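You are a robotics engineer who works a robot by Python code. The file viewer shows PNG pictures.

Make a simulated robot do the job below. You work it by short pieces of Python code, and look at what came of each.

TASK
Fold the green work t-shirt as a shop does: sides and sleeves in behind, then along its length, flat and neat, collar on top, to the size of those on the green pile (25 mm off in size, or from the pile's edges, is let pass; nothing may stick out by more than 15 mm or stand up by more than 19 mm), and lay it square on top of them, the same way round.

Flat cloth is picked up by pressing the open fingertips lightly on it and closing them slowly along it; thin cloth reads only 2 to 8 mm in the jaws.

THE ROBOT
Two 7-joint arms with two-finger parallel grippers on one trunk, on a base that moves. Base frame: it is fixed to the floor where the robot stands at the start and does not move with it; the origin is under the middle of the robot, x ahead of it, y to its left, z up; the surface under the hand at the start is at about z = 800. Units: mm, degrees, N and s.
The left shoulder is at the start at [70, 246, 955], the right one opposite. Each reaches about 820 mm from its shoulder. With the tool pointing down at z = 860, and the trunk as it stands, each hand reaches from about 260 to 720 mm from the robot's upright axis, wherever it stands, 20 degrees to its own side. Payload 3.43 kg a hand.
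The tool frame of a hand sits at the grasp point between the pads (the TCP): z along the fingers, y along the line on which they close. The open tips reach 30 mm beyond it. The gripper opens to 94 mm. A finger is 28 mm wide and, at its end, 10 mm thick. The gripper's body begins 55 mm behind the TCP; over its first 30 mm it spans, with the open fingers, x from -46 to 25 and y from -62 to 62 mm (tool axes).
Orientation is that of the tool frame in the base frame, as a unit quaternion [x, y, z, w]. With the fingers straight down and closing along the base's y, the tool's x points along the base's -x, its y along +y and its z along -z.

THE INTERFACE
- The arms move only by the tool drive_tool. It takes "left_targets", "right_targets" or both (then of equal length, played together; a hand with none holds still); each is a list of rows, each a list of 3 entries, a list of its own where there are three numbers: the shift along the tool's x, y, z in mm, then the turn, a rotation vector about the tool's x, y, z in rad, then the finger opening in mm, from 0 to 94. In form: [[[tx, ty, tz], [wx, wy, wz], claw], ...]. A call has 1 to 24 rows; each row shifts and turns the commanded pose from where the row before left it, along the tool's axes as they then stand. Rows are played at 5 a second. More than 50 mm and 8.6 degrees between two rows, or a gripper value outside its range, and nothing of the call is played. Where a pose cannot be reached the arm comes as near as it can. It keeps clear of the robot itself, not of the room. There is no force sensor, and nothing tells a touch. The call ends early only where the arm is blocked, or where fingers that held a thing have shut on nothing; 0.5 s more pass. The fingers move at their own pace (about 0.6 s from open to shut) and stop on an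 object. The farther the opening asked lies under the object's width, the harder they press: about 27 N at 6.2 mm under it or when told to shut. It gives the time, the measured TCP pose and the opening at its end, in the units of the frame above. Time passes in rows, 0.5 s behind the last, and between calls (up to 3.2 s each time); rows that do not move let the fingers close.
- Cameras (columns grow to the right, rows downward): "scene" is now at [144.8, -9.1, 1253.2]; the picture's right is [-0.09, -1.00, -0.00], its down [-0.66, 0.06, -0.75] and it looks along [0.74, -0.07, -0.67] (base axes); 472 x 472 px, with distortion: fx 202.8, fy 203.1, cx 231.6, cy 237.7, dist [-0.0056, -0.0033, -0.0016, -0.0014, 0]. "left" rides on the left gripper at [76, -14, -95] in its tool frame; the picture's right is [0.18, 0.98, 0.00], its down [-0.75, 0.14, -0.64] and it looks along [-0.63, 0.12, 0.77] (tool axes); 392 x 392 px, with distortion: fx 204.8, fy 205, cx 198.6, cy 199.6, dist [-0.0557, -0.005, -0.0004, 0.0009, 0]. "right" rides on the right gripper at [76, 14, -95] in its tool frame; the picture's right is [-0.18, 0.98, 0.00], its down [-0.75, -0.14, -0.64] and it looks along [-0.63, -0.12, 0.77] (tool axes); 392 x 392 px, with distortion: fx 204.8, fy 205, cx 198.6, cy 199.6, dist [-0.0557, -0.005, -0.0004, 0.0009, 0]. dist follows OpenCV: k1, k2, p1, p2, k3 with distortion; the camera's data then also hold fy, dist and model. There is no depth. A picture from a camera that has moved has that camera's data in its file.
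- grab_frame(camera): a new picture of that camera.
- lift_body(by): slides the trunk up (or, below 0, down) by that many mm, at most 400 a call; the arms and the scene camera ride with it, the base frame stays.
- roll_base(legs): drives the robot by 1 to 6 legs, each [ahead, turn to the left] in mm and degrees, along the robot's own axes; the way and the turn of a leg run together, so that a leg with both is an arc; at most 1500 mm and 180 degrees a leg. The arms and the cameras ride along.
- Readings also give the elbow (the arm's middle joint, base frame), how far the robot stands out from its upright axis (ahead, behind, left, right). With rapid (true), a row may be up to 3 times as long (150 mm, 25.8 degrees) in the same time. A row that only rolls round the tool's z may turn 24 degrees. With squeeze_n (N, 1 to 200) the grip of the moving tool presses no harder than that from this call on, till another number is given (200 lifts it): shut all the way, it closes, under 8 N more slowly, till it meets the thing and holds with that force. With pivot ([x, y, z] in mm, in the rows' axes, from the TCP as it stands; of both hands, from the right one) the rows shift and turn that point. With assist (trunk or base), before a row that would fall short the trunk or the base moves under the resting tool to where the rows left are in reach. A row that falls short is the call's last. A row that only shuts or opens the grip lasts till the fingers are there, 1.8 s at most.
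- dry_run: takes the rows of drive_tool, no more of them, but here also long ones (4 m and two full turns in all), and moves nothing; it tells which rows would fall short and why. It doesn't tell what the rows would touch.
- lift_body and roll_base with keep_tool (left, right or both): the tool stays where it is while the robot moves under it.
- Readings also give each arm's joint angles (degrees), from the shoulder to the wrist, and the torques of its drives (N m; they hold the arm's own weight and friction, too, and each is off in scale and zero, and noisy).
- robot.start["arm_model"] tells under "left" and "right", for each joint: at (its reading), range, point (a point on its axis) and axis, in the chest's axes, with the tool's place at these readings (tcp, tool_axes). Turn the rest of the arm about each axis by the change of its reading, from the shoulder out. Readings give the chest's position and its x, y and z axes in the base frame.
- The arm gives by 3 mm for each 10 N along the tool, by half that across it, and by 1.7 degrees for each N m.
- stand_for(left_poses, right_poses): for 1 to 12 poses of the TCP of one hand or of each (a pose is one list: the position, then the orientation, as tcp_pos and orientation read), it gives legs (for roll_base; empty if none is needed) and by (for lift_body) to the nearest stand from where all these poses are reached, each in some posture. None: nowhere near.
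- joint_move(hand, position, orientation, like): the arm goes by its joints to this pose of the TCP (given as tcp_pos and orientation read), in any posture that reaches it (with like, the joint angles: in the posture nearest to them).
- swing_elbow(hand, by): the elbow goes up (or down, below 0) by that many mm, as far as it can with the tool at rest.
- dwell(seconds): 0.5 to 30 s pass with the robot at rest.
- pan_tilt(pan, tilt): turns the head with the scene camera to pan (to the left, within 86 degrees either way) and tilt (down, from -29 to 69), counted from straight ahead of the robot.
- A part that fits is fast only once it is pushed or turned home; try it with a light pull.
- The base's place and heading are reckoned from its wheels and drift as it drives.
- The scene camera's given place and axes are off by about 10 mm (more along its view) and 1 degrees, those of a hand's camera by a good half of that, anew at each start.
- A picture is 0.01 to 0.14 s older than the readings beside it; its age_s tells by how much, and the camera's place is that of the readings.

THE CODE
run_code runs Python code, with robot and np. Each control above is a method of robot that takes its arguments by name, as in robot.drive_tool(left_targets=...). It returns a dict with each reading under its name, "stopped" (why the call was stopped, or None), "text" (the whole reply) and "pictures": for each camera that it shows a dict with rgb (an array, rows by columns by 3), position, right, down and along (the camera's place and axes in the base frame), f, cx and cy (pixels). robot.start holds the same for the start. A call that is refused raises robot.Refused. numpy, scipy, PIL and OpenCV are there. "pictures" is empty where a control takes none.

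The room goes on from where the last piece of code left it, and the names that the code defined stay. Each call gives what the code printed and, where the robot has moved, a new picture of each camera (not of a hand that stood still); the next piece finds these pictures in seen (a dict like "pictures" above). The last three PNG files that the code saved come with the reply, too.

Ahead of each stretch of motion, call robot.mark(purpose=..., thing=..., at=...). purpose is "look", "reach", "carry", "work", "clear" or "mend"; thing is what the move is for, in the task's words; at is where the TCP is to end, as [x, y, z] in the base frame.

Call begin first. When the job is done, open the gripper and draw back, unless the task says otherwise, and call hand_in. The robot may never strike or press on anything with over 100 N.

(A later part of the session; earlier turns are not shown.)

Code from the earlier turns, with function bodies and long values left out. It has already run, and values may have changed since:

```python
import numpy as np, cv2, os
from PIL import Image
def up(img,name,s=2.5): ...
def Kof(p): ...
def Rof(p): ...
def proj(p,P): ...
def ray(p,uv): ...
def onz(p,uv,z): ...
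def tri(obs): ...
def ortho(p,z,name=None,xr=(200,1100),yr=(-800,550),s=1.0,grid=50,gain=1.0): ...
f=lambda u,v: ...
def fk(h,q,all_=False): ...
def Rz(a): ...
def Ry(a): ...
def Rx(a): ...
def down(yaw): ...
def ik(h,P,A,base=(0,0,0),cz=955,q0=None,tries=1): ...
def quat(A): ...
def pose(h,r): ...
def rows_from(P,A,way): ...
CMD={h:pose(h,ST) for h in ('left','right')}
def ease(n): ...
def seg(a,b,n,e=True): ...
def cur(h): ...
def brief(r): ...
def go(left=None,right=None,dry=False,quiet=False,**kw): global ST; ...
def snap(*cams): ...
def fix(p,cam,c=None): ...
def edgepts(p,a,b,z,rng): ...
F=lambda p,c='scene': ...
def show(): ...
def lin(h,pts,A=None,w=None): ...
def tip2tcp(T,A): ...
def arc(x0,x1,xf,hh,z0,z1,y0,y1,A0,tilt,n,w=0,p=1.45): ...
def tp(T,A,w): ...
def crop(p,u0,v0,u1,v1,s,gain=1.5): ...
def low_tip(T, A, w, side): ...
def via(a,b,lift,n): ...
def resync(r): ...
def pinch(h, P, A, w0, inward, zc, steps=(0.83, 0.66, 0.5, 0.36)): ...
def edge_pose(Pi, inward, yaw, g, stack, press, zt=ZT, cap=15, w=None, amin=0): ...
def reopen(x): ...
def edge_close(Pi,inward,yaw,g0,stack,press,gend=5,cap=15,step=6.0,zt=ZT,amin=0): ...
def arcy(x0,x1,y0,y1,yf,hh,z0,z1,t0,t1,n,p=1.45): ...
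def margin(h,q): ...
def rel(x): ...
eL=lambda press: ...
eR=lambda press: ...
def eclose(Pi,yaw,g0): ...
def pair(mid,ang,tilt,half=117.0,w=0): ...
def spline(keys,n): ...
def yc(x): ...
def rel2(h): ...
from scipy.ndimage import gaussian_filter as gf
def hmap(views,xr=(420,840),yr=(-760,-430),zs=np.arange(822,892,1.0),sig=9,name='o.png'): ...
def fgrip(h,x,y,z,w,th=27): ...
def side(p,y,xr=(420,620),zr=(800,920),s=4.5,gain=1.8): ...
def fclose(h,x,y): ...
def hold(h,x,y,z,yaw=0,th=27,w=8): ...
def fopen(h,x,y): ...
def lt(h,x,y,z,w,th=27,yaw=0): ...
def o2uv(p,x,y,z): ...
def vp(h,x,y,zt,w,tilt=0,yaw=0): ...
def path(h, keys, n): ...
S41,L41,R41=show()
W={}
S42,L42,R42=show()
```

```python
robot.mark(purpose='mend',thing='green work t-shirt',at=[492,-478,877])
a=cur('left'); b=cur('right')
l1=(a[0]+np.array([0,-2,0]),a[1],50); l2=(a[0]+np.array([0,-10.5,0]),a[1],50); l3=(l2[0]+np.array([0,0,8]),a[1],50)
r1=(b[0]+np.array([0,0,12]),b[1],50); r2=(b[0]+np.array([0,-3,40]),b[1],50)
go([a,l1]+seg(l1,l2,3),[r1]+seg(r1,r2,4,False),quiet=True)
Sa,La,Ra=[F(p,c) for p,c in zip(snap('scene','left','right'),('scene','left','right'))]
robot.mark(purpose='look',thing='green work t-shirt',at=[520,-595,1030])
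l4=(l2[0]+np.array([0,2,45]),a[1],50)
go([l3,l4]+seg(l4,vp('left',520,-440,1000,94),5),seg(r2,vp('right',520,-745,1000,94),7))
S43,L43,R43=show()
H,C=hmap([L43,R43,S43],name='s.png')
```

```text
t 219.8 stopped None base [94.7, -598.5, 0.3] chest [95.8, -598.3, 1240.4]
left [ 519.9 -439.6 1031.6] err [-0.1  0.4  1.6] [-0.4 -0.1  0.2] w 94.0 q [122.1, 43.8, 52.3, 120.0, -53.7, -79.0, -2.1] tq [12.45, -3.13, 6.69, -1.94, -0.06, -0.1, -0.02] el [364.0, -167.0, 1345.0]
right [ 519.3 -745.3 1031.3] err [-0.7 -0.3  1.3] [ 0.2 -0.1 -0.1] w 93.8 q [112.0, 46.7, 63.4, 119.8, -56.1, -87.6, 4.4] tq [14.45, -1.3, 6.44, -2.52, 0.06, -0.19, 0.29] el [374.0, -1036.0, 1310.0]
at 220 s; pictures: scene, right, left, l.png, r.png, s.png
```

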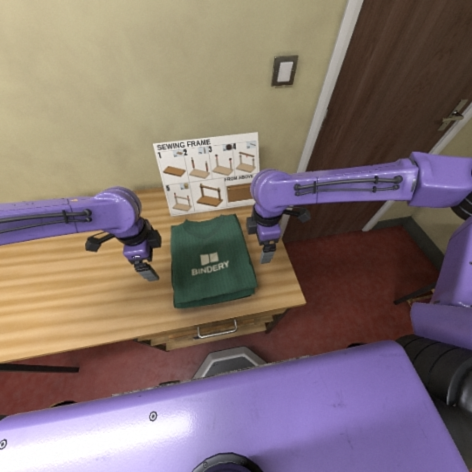

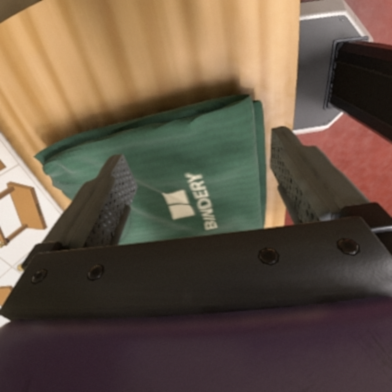

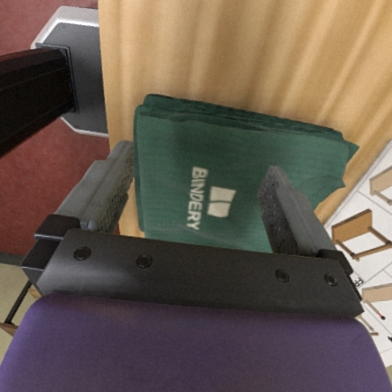

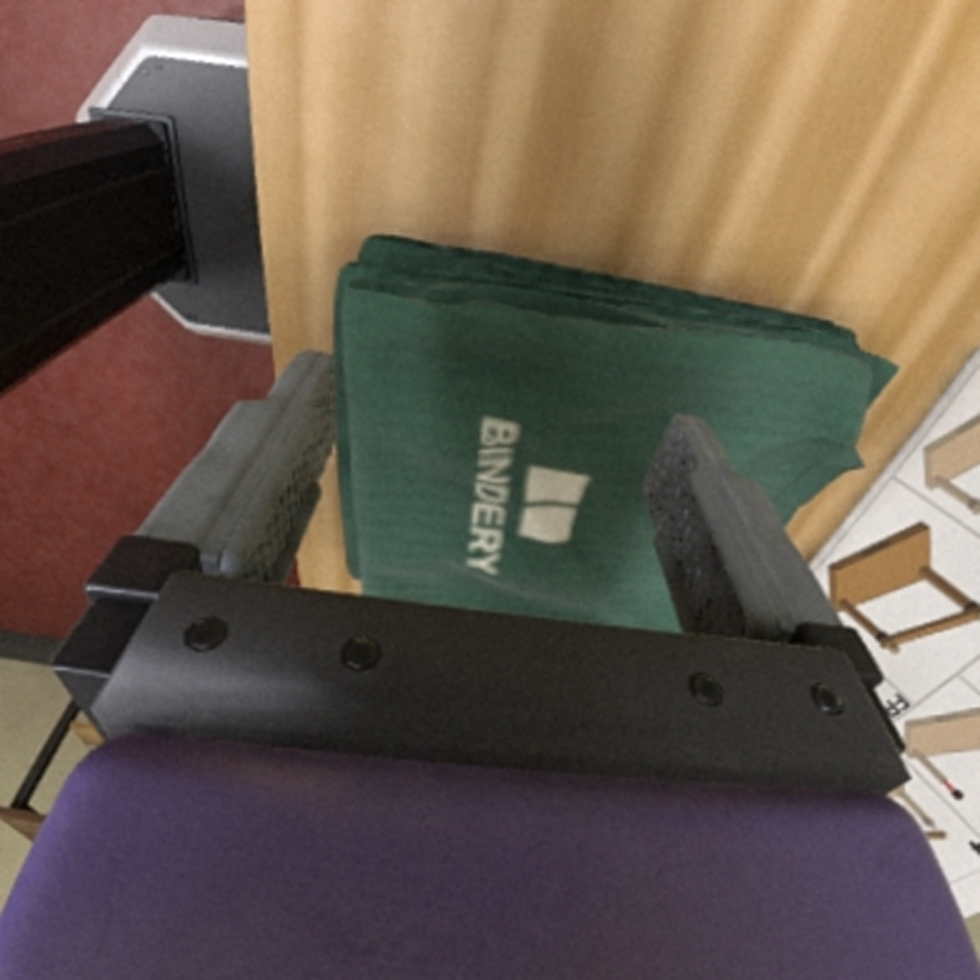

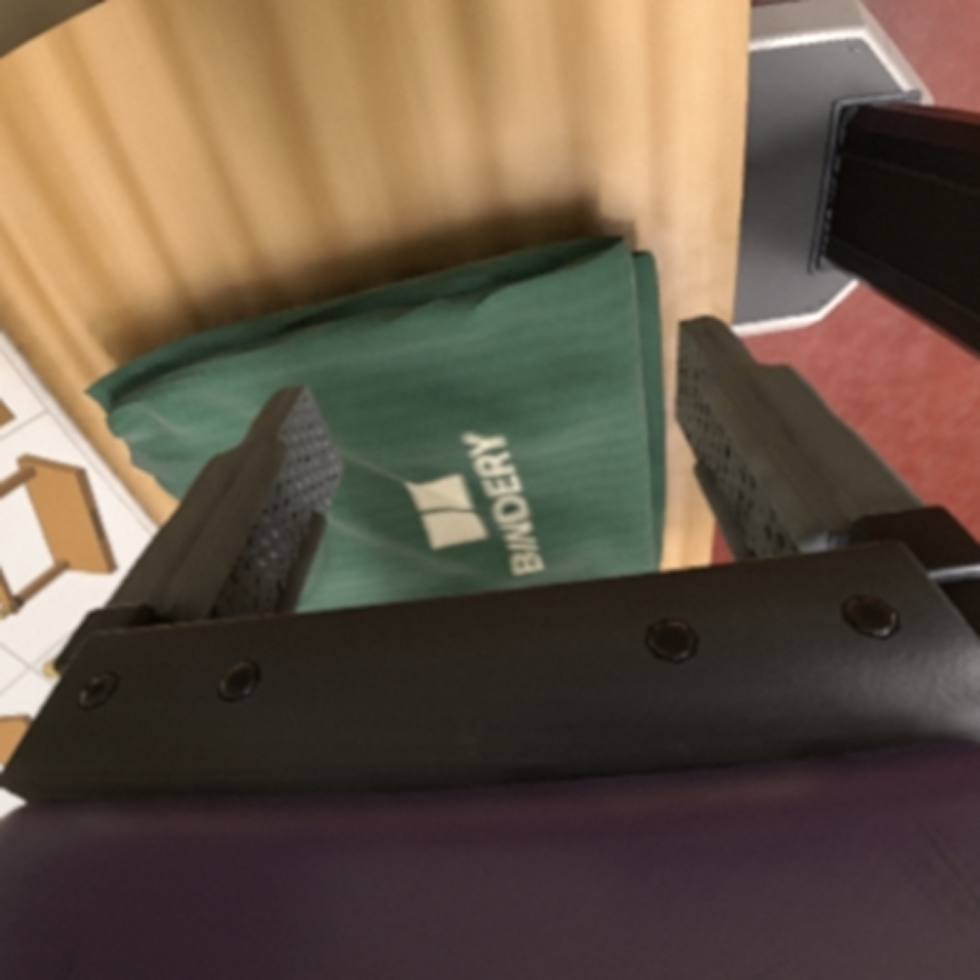

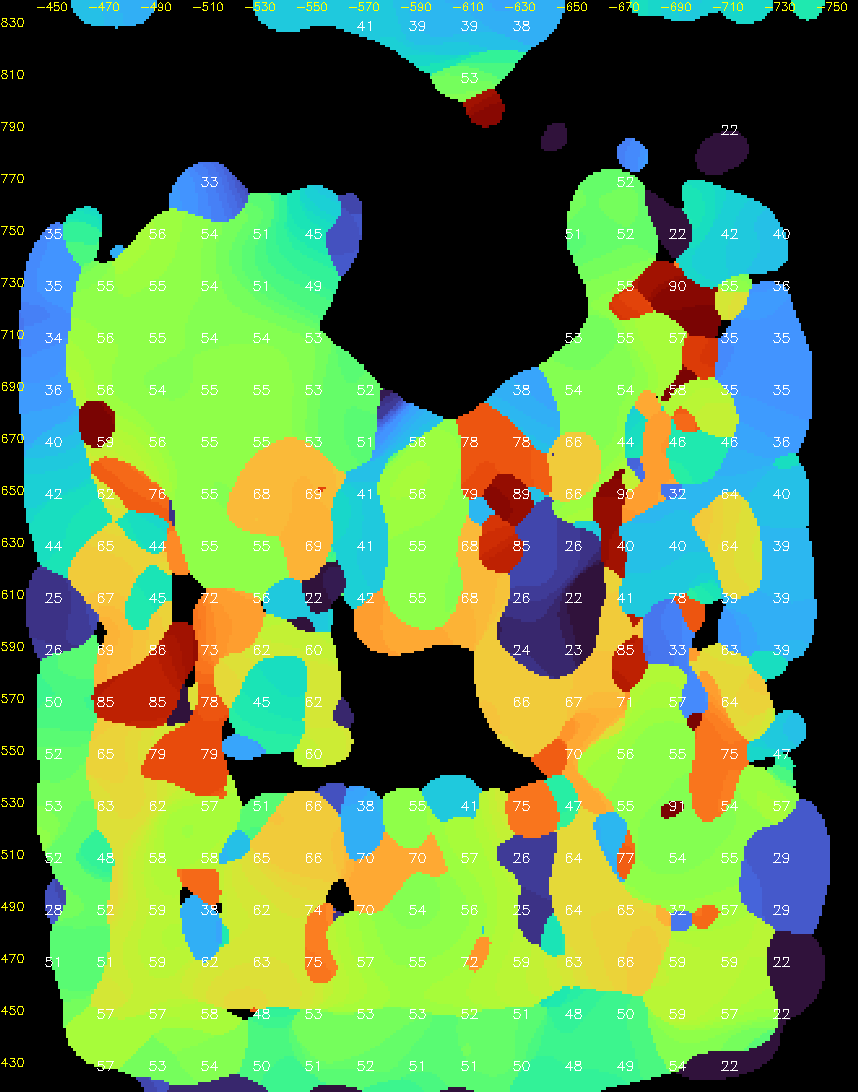

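```python
H,C=hmap([L43,R43],xr=(420,800),zs=np.arange(835,885,1.0),sig=12,name='a.png')
Image.fromarray(np.concatenate([ortho(L43,850,None,xr=(410,820),yr=(-770,-420),s=2.3,gain=2.2,grid=20),ortho(R43,850,None,xr=(410,820),yr=(-770,-420),s=2.3,gain=1.7,grid=20)],1)).save('b.png')
Image.fromarray(ortho(S43,850,None,xr=(410,820),yr=(-770,-420),s=2.3,gain=1.9,grid=20)).save('c.png')
```

```text
at 220 s; pictures: a.png, b.png, c.png
```

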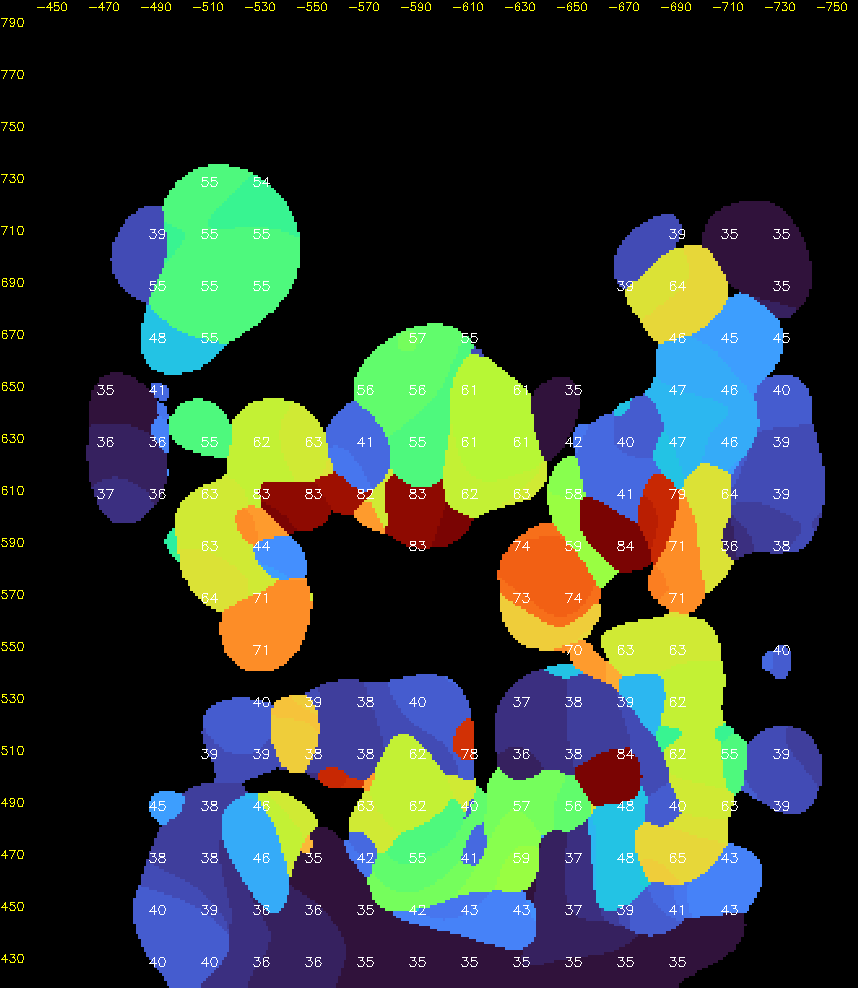

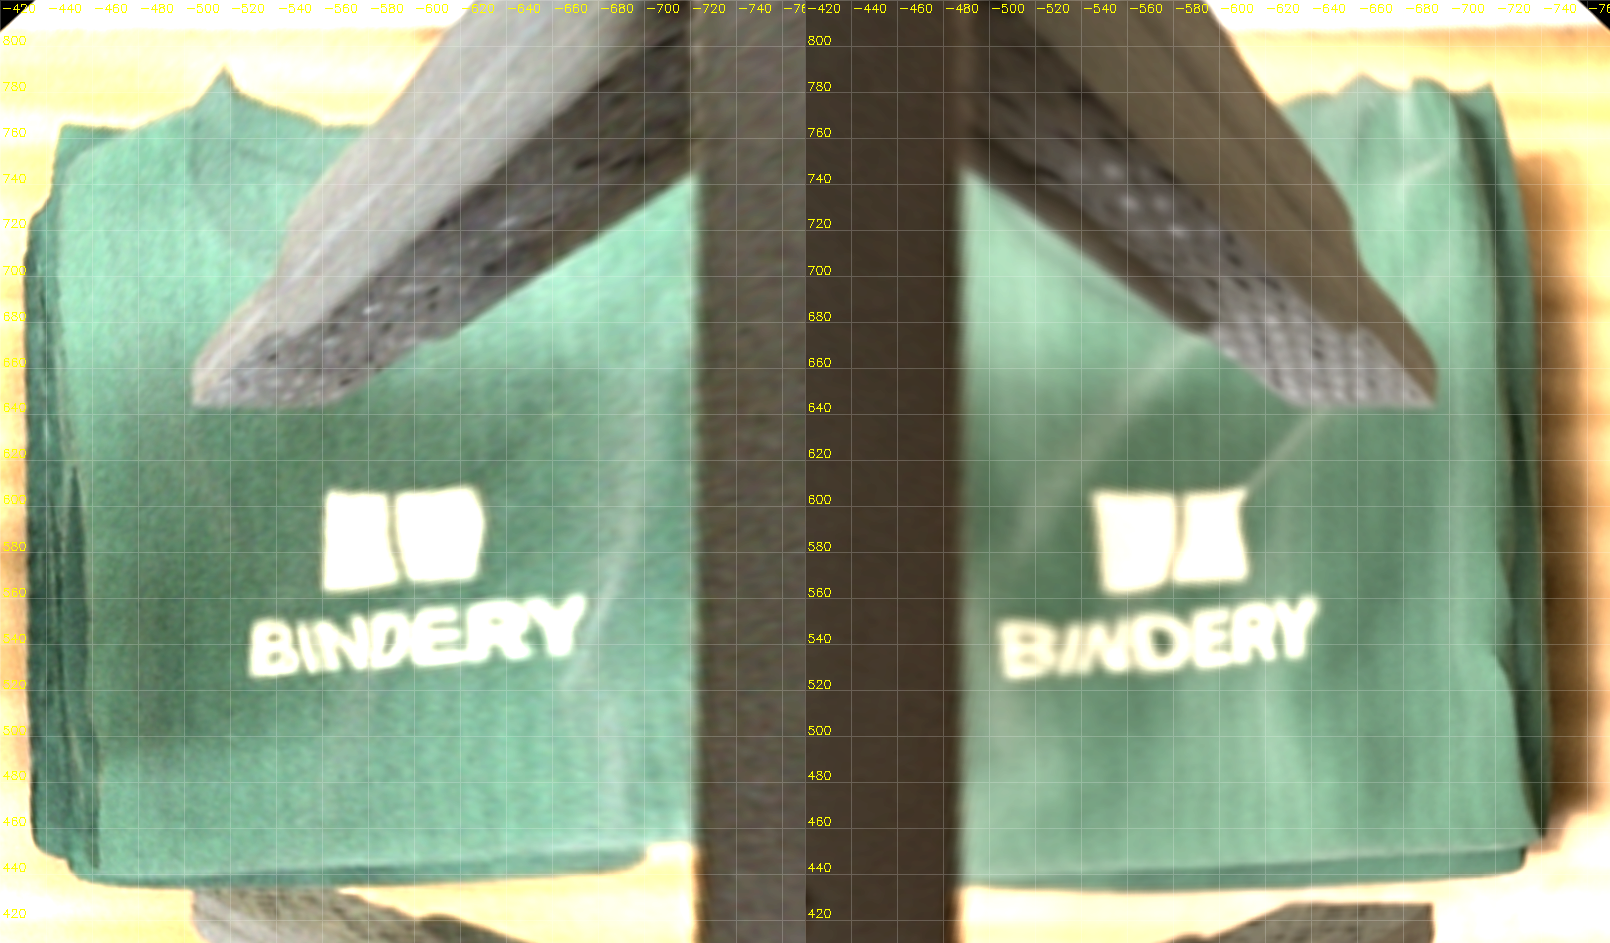

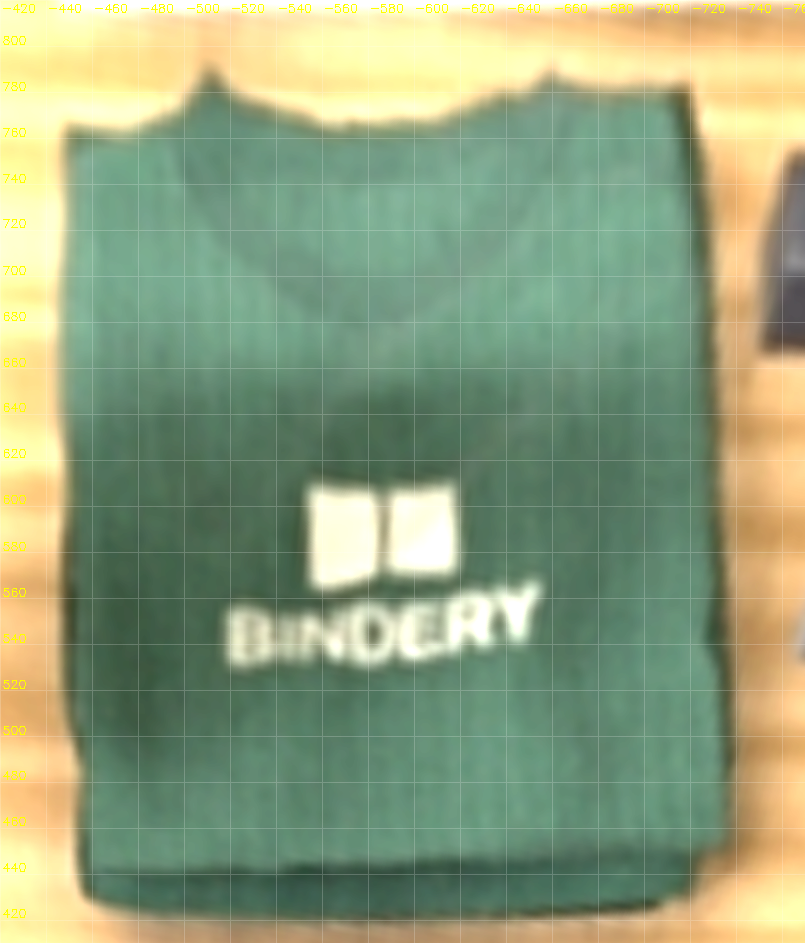

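```python
def hmap2(views,xr=(430,800),yr=(-750,-440),zs=np.arange(836,890,1.0),sig=5,name='o.png',P1=.06,st=4,lo=1.2,hi=5):
    xs=np.arange(xr[1],xr[0],-1.);ys=np.arange(yr[1],yr[0],-1.); X,Y=np.meshgrid(xs,ys,indexing='ij'); V=[];D=[]
    pre=[]
    for p in views:
        im=p['rgb'].astype(np.float32); g=np.log(im[...,1]+8); b=cv2.GaussianBlur(im,(0,0),.8)
        m=((b[...,1]>b[...,0]*1.15)&(b[...,1]>b[...,2]*1.03))|((b.min(-1)>60)&(b[...,1]>b[...,0]*1.0)&(b[...,1]>b[...,2]*1.05))
        m=cv2.morphologyEx(m.astype(np.uint8),cv2.MORPH_CLOSE,np.ones((9,9),np.uint8)); m=cv2.morphologyEx(m,cv2.MORPH_OPEN,np.ones((5,5),np.uint8))
        pre.append((g,cv2.erode(m,np.ones((3,3),np.uint8)).astype(np.float32)))
    for z in zs:
        T=[]
        for p,(g,m) in zip(views,pre):
            uv=proj(p,np.stack([X,Y,np.full_like(X,z)],-1)).astype(np.float32)
            a=cv2.remap(g,uv[...,0],uv[...,1],cv2.INTER_CUBIC); mm=(cv2.remap(m,uv[...,0],uv[...,1],cv2.INTER_LINEAR)>.95).astype(np.float32)
            nf=lambda a,s:gf(a*mm,s)/(gf(mm,s)+1e-3)
            a=nf(a,lo)-nf(a,hi); a=a-.8*nf(a,(10,.01)); a=a/np.sqrt(nf(a*a,5)+1e-5)
            T.append((a*mm,mm))
        num=0;den=0
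        for i in range(len(T)):
            for j in range(i): num=num+T[i][0]*T[j][0]; den=den+T[i][1]*T[j][1]
        V.append((gf(num,sig)/(gf(den,sig)+.2))[::st,::st]); D.append(gf(den,sig)[::st,::st])
    V=np.array(V).transpose(1,2,0); D=np.array(D).transpose(1,2,0); c=-V; n=len(zs)
    dz=np.abs(zs[:,None]-zs[None]); pen=np.minimum(P1*dz+.015*dz**2,2.5)
    tot=0
    for ax in (0,1):
        for rev in (1,-1):
            cc=np.moveaxis(c,ax,0)[::rev]; Ls=np.zeros_like(cc); Ls[0]=cc[0]
            for i in range(1,len(cc)):
                m=(Ls[i-1][:,None,:]+pen[None]).min(-1); Ls[i]=cc[i]+.93*(m-m.min(-1,keepdims=True))
            tot=tot+np.moveaxis(Ls[::rev],0,ax)
    k=tot.argmin(-1); H=zs[k]; C=np.take_along_axis(V,k[...,None],-1)[...,0]; Dk=np.take_along_axis(D,k[...,None],-1)[...,0]
    im=cv2.applyColorMap(np.clip((H-836)/50*255,0,255).astype(np.uint8),cv2.COLORMAP_TURBO)[...,::-1].copy(); im[gf(C,1)<.1]//=3; im[Dk<.3]=0
    s=2.6; im=cv2.resize(im,None,fx=s*st,fy=s*st,interpolation=cv2.INTER_NEAREST)
    for i in range(8,len(xs),20):
        cv2.putText(im,'%d'%xs[i],(0,int(i*s)),0,.4,(255,255,0),1)
        for j in range(20,len(ys),20):
            if Dk[i//st,j//st]>.3: cv2.putText(im,'%d'%(H[i//st,j//st]-800),(int(j*s)-8,int(i*s)+4),0,.45,(255,255,255),1)
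    for j in range(20,len(ys),20): cv2.putText(im,'%d'%ys[j],(int(j*s)-16,10),0,.36,(255,255,0),1)
    Image.fromarray(im).save(name); return H,C
H,C=hmap2([L43,R43],name='a.png'); H,C=hmap2([L43,R43,S43],name='b.png',lo=2,hi=7)
```

```text
at 220 s; pictures: a.png, b.png
```

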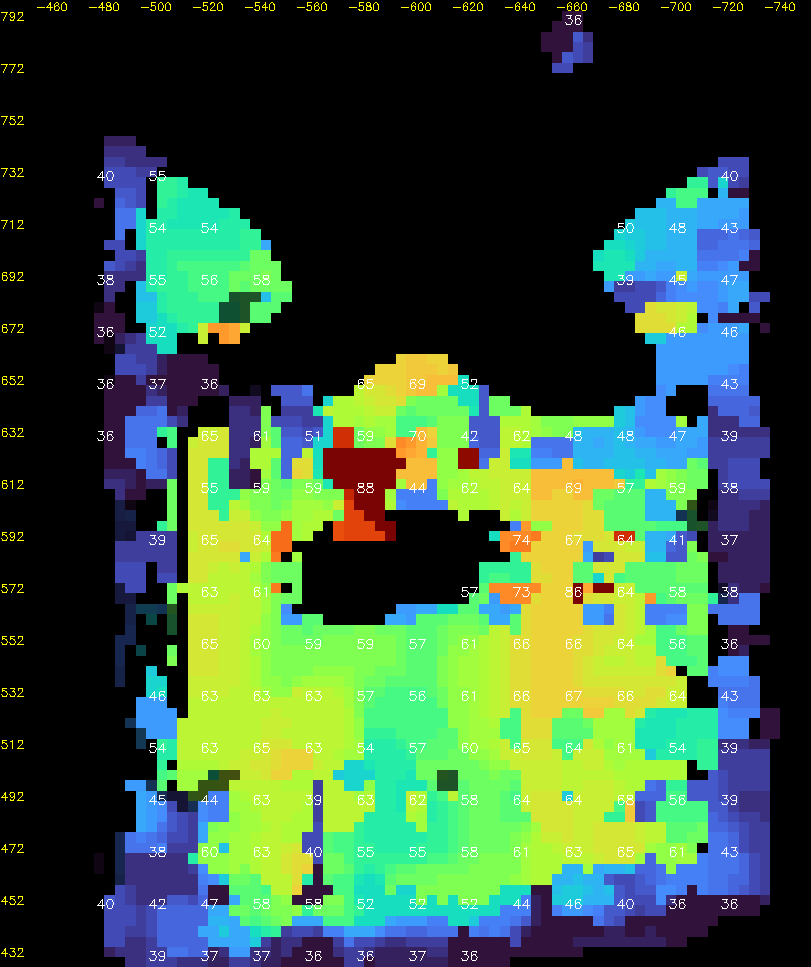

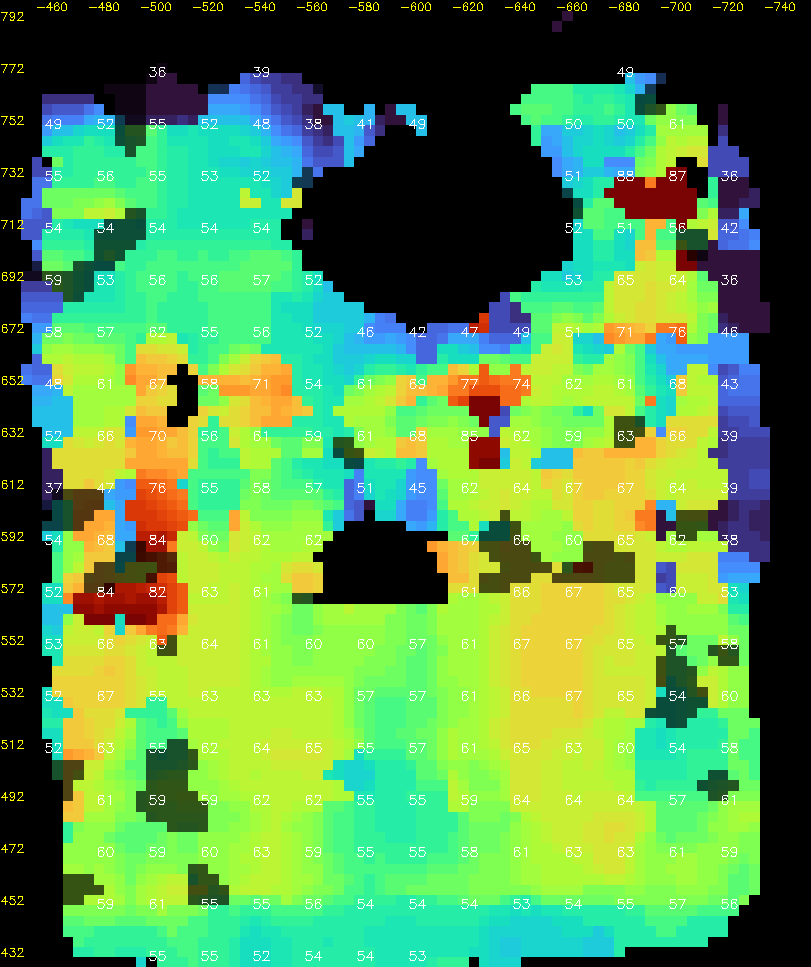

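```python
robot.mark(purpose='work',thing='green work t-shirt',at=[497,-595,876])
r=robot.lift_body(by=-110); resync(r); brief(r)
def pat(h,a,x,y,w,zt=846.5,n=3,up=876,tilt=0):
    # from pose a (in the air) to above (x,y), then straight down
    b=vp(h,x,y,up,w,tilt)
    return seg(a,b,n)+[vp(h,x,y,857,w,tilt),vp(h,x,y,zt+1.5,w,tilt),vp(h,x,y,zt,w,tilt)]
def rise(a,d=(0,0,30)): return [(a[0]+np.array([0,0,10.]),a[1],a[2]),(a[0]+np.array(d,float),a[1],a[2])]
W={'left':pat('left',cur('left'),495,-535,68,zt=844.5,n=4),'right':pat('right',cur('right'),503,-658,72,zt=844.5,n=4)}
d=go(W['left'],W['right'],dry=True)
```

```text
t 221.7 stopped None base [94.7, -598.5, 0.3] chest [96.1, -598.3, 1131.0]
left [ 520.  -439.7  922. ] err [0. 0. 0.] [0. 0. 0.] w 94.0 q [121.5, 44.1, 53.0, 119.9, -53.9, -79.6, -1.6] tq [11.16, -2.4, 7.19, -2.41, -0.13, 0.06, -0.11] el [365.0, -166.0, 1233.0]
right [ 519.6 -744.9  921.9] err [0. 0. 0.] [0. 0. 0.] w 93.8 q [111.7, 46.7, 63.7, 119.8, -56.1, -87.9, 4.6] tq [13.71, -0.76, 6.13, -2.15, -0.09, -0.1, 0.2] el [375.0, -1036.0, 1199.0]
DRY: every row is in reach
at 222 s; pictures: scene, right, left
```

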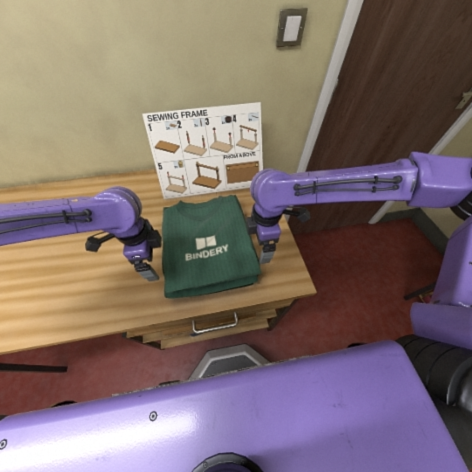

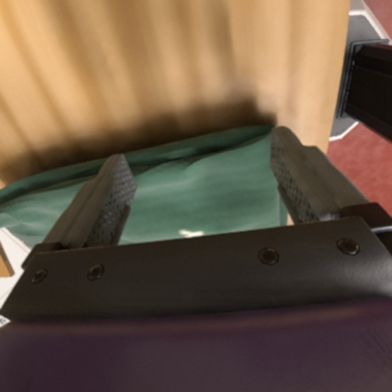

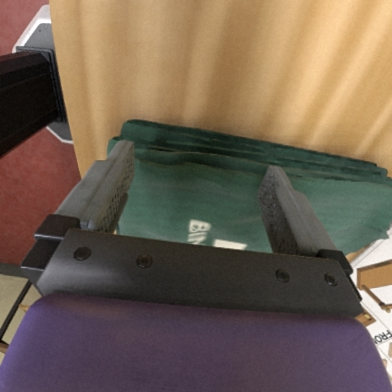

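```python
W={}
for h,(A_,B_) in {'left':((495,-535,68),(597,-476,62)),'right':((503,-658,72),(610,-690,62))}.items():
    w=pat(h,cur(h),*A_,zt=845.5,n=4); w+=rise(w[-1],(3,0,30)); w+=pat(h,w[-1],*B_,zt=845.5,n=4,up=878); W[h]=w
robot.mark(purpose='work',thing='green work t-shirt',at=[603,-583,876])
go(W['left'],W['right'])
S44,L44,R44=show()
Image.fromarray(ortho(S44,850,None,xr=(410,820),yr=(-770,-420),s=2.0,gain=1.9,grid=20)).save('s.png')
```

```text
t 225.5 stopped None base [94.7, -598.5, 0.3] chest [94.2, -598.6, 1130.8]
left [ 596.8 -476.9  878.6] err [-0.2 -0.9  3.1] [0.  0.  0.2] w 61.2 q [109.9, 29.6, 55.5, 98.0, -53.2, -76.1, -9.2] tq [11.45, -0.55, 3.91, -0.86, -0.31, -0.03, -0.07] el [418.0, -229.0, 1205.0]
right [ 609.  -690.3  877.9] err [-1.  -0.3  2.4] [-0.1 -0.1 -0.2] w 61.5 q [101.5, 27.9, 65.6, 92.9, -56.1, -84.2, -4.0] tq [13.85, -0.28, 4.48, -1.43, 0.12, -0.08, 0.22] el [433.0, -955.0, 1172.0]
at 226 s; pictures: scene, right, left, l.png, r.png, s.png
```

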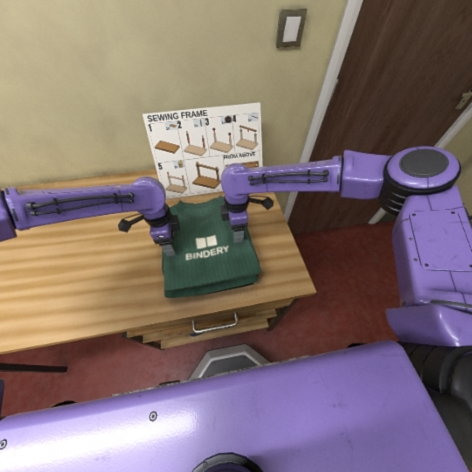

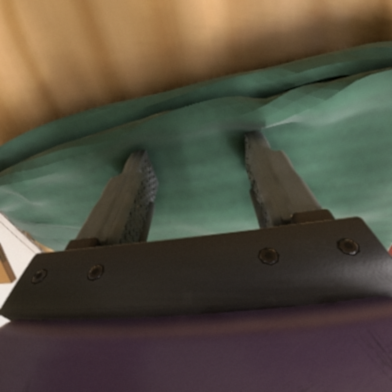

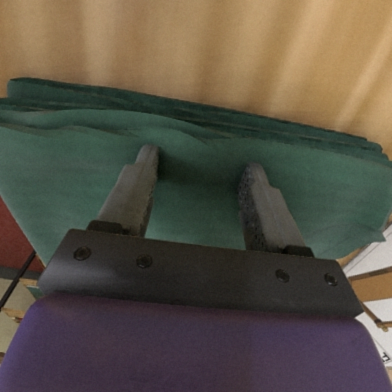

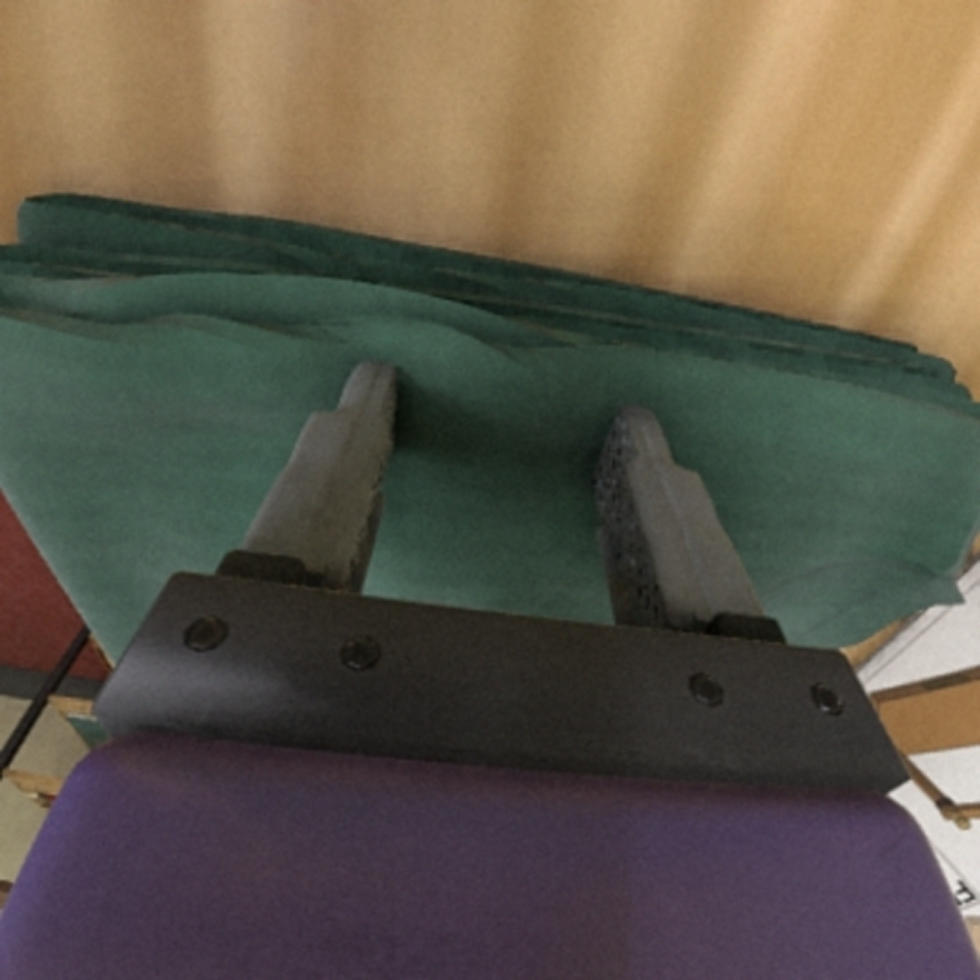

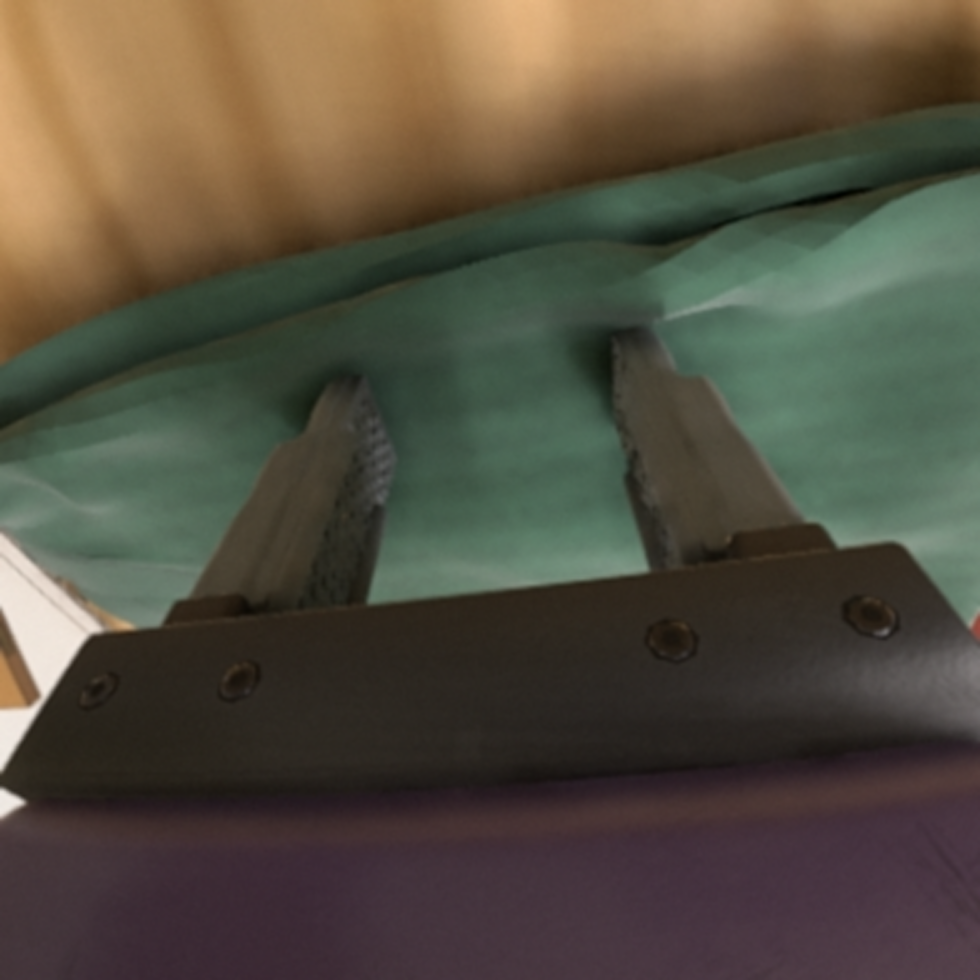

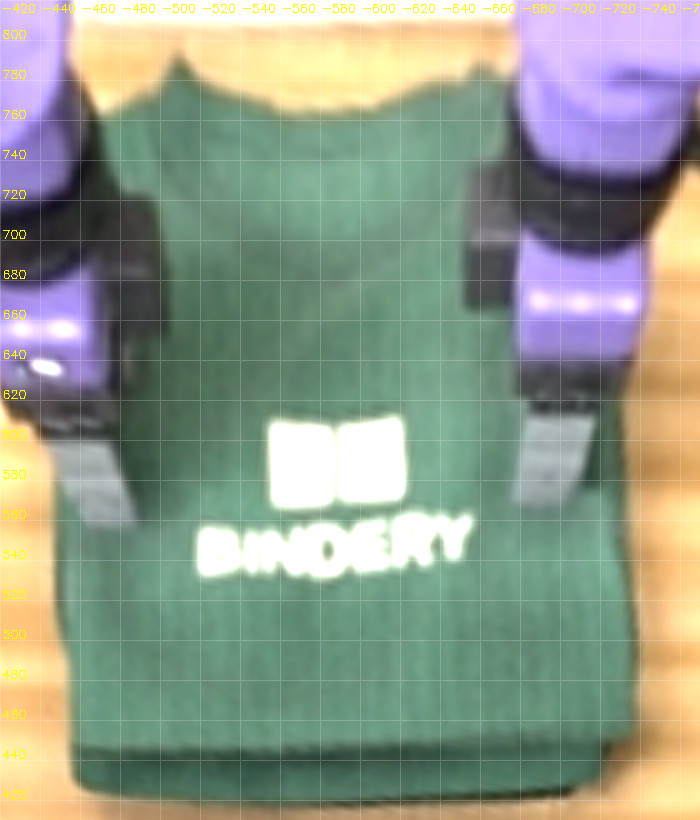

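```python
W={}
for h,B_ in {'left':(705,-474,882,48),'right':(728,-688,882,48)}.items():
    w=rise(cur(h),(3,0,32)); w+=seg(w[-1],vp(h,*B_),4); W[h]=w
d=go([W['left'][-1],vp('left',714,-474,845,48)],[W['right'][-1],vp('right',728,-688,845,48)],dry=True)
if 'every row' in d['text']:
    robot.mark(purpose='work',thing='green work t-shirt',at=[716,-581,876])
    go(W['left'],W['right'])
    S45,L45,R45=show()
    Image.fromarray(np.concatenate([ortho(L45,848,None,xr=(640,820),yr=(-560,-420),s=5,gain=2.2,grid=10),ortho(R45,848,None,xr=(640,820),yr=(-750,-610),s=5,gain=1.7,grid=10)],1)).save('s.png')
```

```text
DRY: every row is in reach
t 227.6 stopped None base [94.7, -598.5, 0.3] chest [95.7, -598.4, 1131.7]
left [ 704.5 -474.2  911.4] err [-0.5 -0.2 -0.6] [-0.   0.3  0.1] w 47.8 q [103.9, 18.5, 60.6, 66.3, -41.2, -87.8, -23.5] tq [18.52, -1.05, 6.31, -2.79, -0.24, 0.09, 0.02] el [443.0, -283.0, 1185.0]
right [ 727.4 -688.8  910.9] err [-0.6 -0.8 -1.1] [-0.2  0.5 -0.2] w 48.0 q [95.7, 12.0, 71.9, 53.4, -45.8, -96.5, -21.2] tq [21.28, 0.74, 4.96, -2.71, -0.09, -0.05, 0.3] el [455.0, -876.0, 1151.0]
at 228 s; pictures: scene, right, left, l.png, r.png, s.png
```

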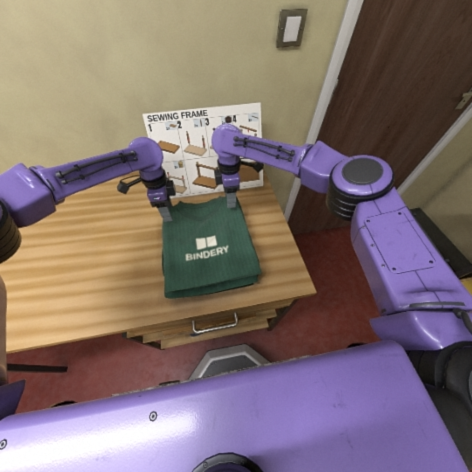

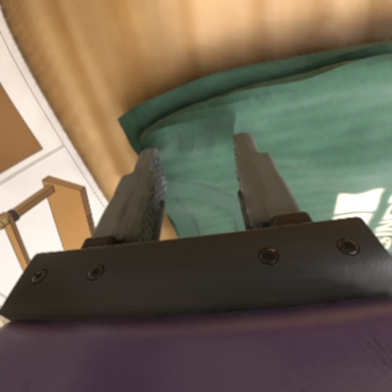

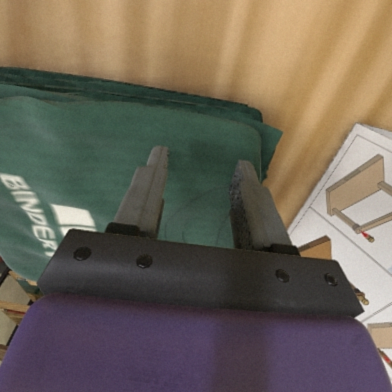

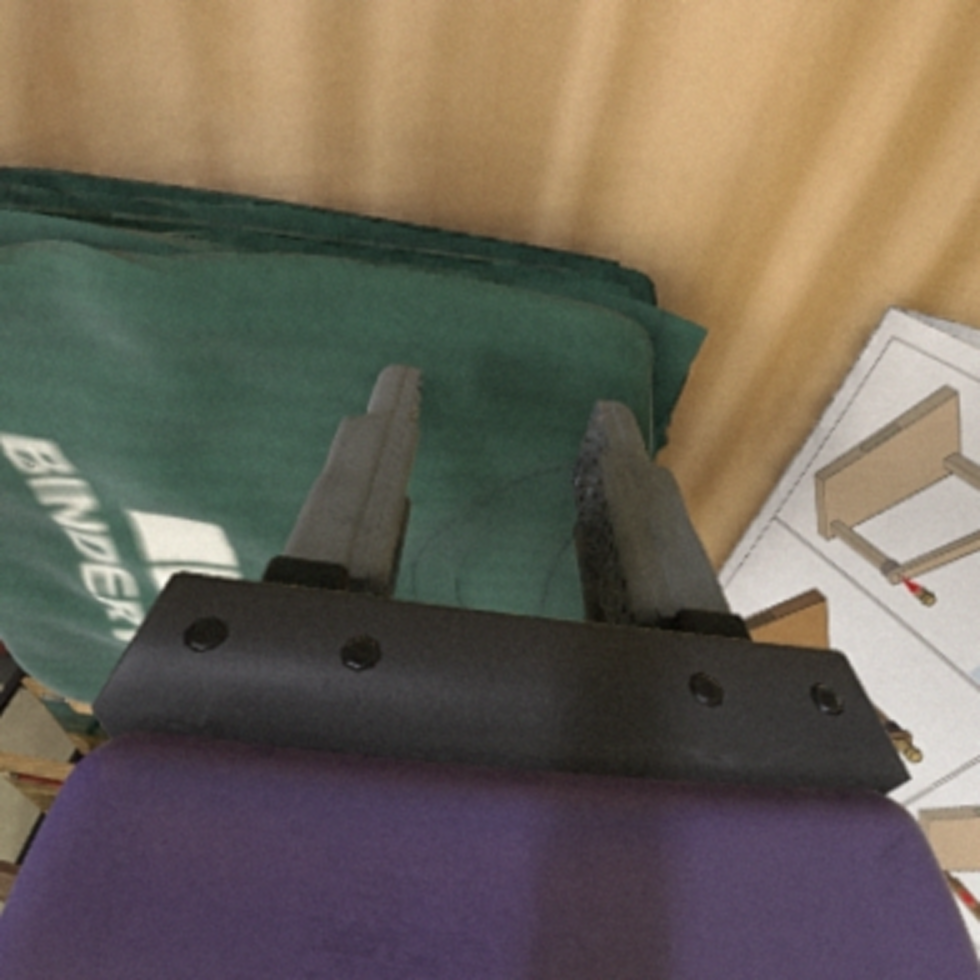

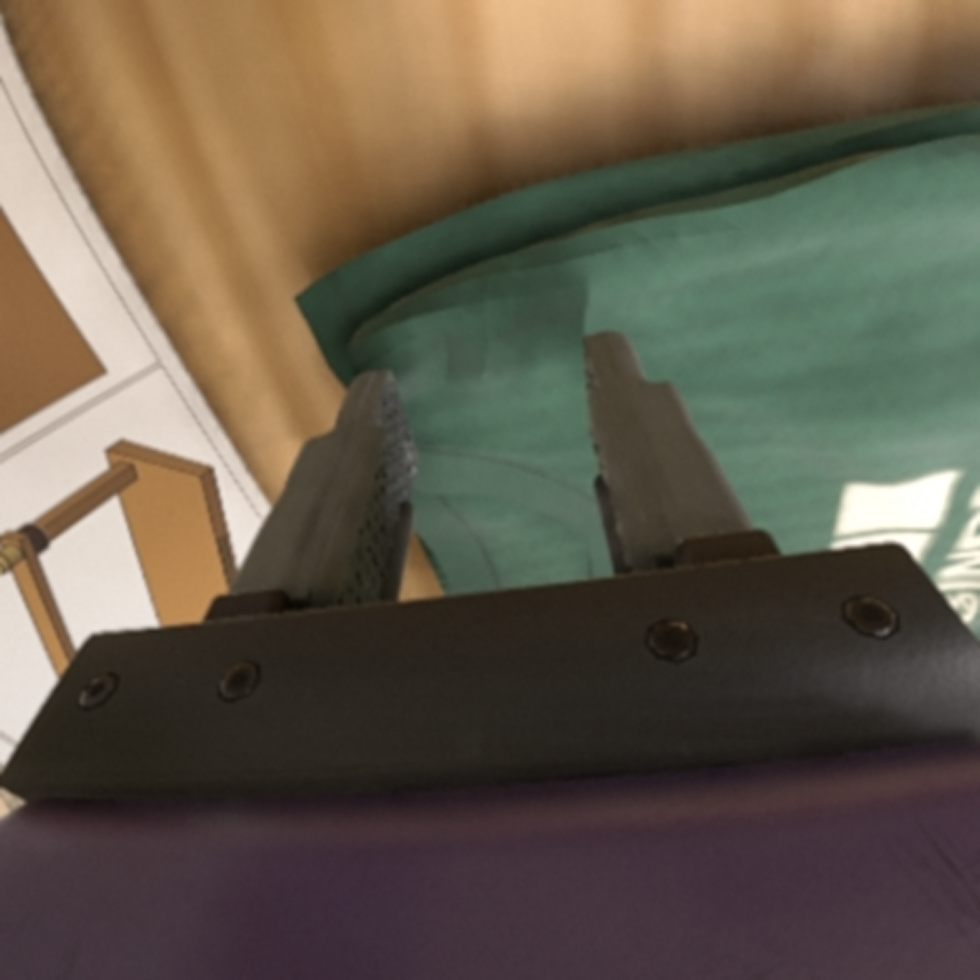

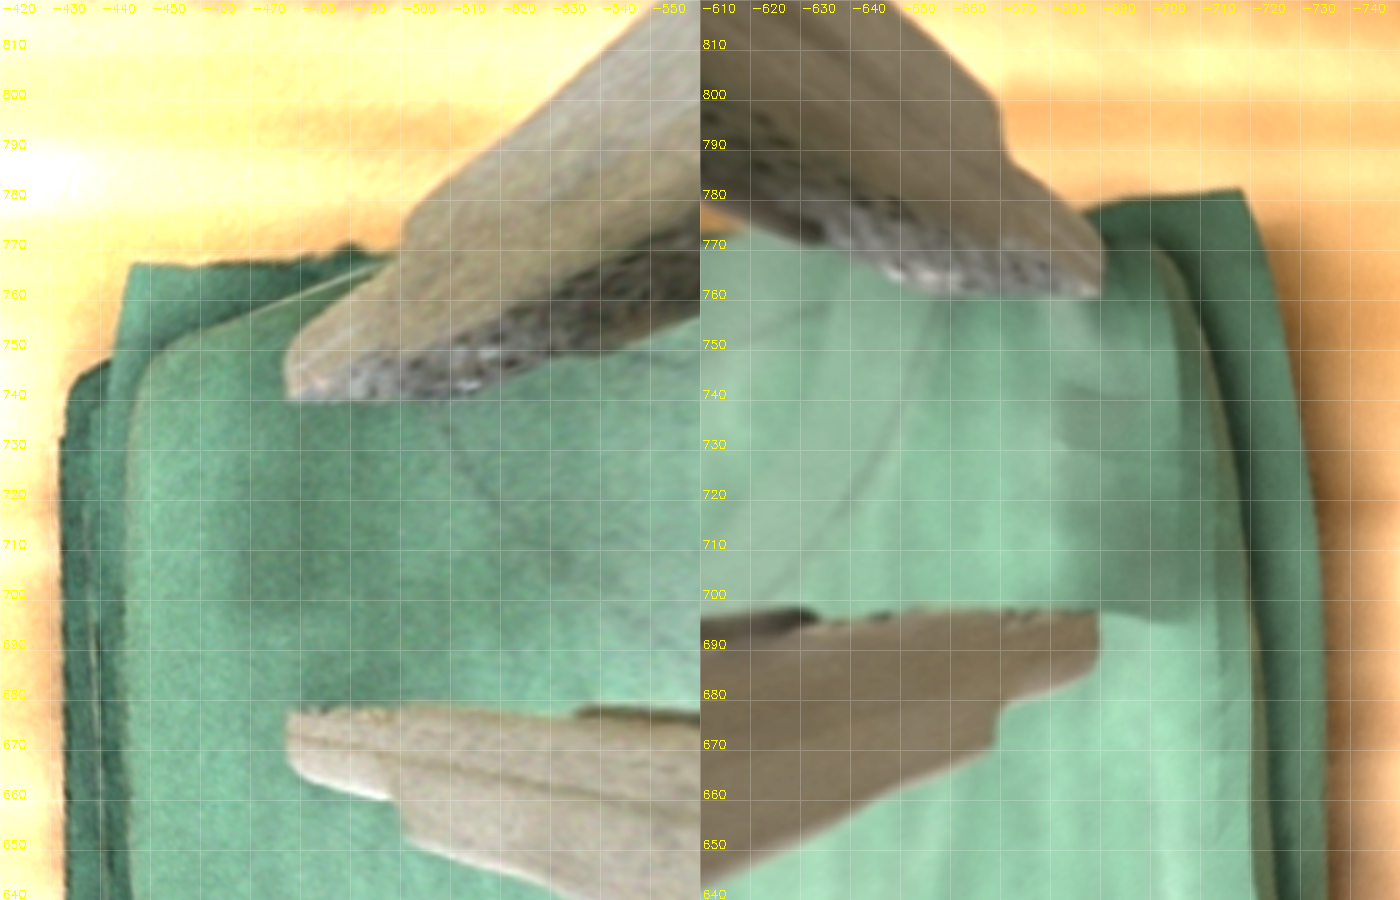

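```python
W={}
for h,(x,y,dx,dy) in {'left':(705,-474,8,-4),'right':(728,-688,5,-6)}.items():
    a=vp(h,x,y,848.6,48); b=vp(h,x+dx,y+dy,848.6,48)
    W[h]=[vp(h,x,y,868,48),vp(h,x,y,854,48),a,a]+seg(a,b,3)+[vp(h,x+dx,y+dy,846.8,48)]
robot.mark(purpose='work',thing='green work t-shirt',at=[723,-586,877])
go(W['left'],W['right'])
S46,L46,R46=show()
Image.fromarray(np.concatenate([ortho(L46,846,None,xr=(640,820),yr=(-560,-420),s=5,gain=2.2,grid=10),ortho(R46,846,None,xr=(640,820),yr=(-750,-610),s=5,gain=1.7,grid=10)],1)).save('s.png')
```

```text
t 229.8 stopped None base [94.7, -598.5, 0.3] chest [94.1, -597.8, 1130.1]
left [ 711.6 -477.9  878.3] err [-1.4  0.1  1.5] [0.1 0.2 0.2] w 48.0 q [99.3, 15.9, 60.9, 61.4, -43.5, -85.6, -25.7] tq [16.86, -0.97, 5.13, -2.3, -0.31, 0.6, 0.02] el [449.0, -296.0, 1162.0]
right [ 731.3 -693.3  878. ] err [-1.7  0.7  1.2] [-0.1  0.4 -0.2] w 48.0 q [92.6, 10.9, 70.7, 50.2, -47.7, -92.9, -24.6] tq [19.03, 0.75, 3.29, -3.58, -0.51, -0.29, 0.22] el [457.0, -870.0, 1133.0]
at 230 s; pictures: scene, right, left, l.png, r.png, s.png
```

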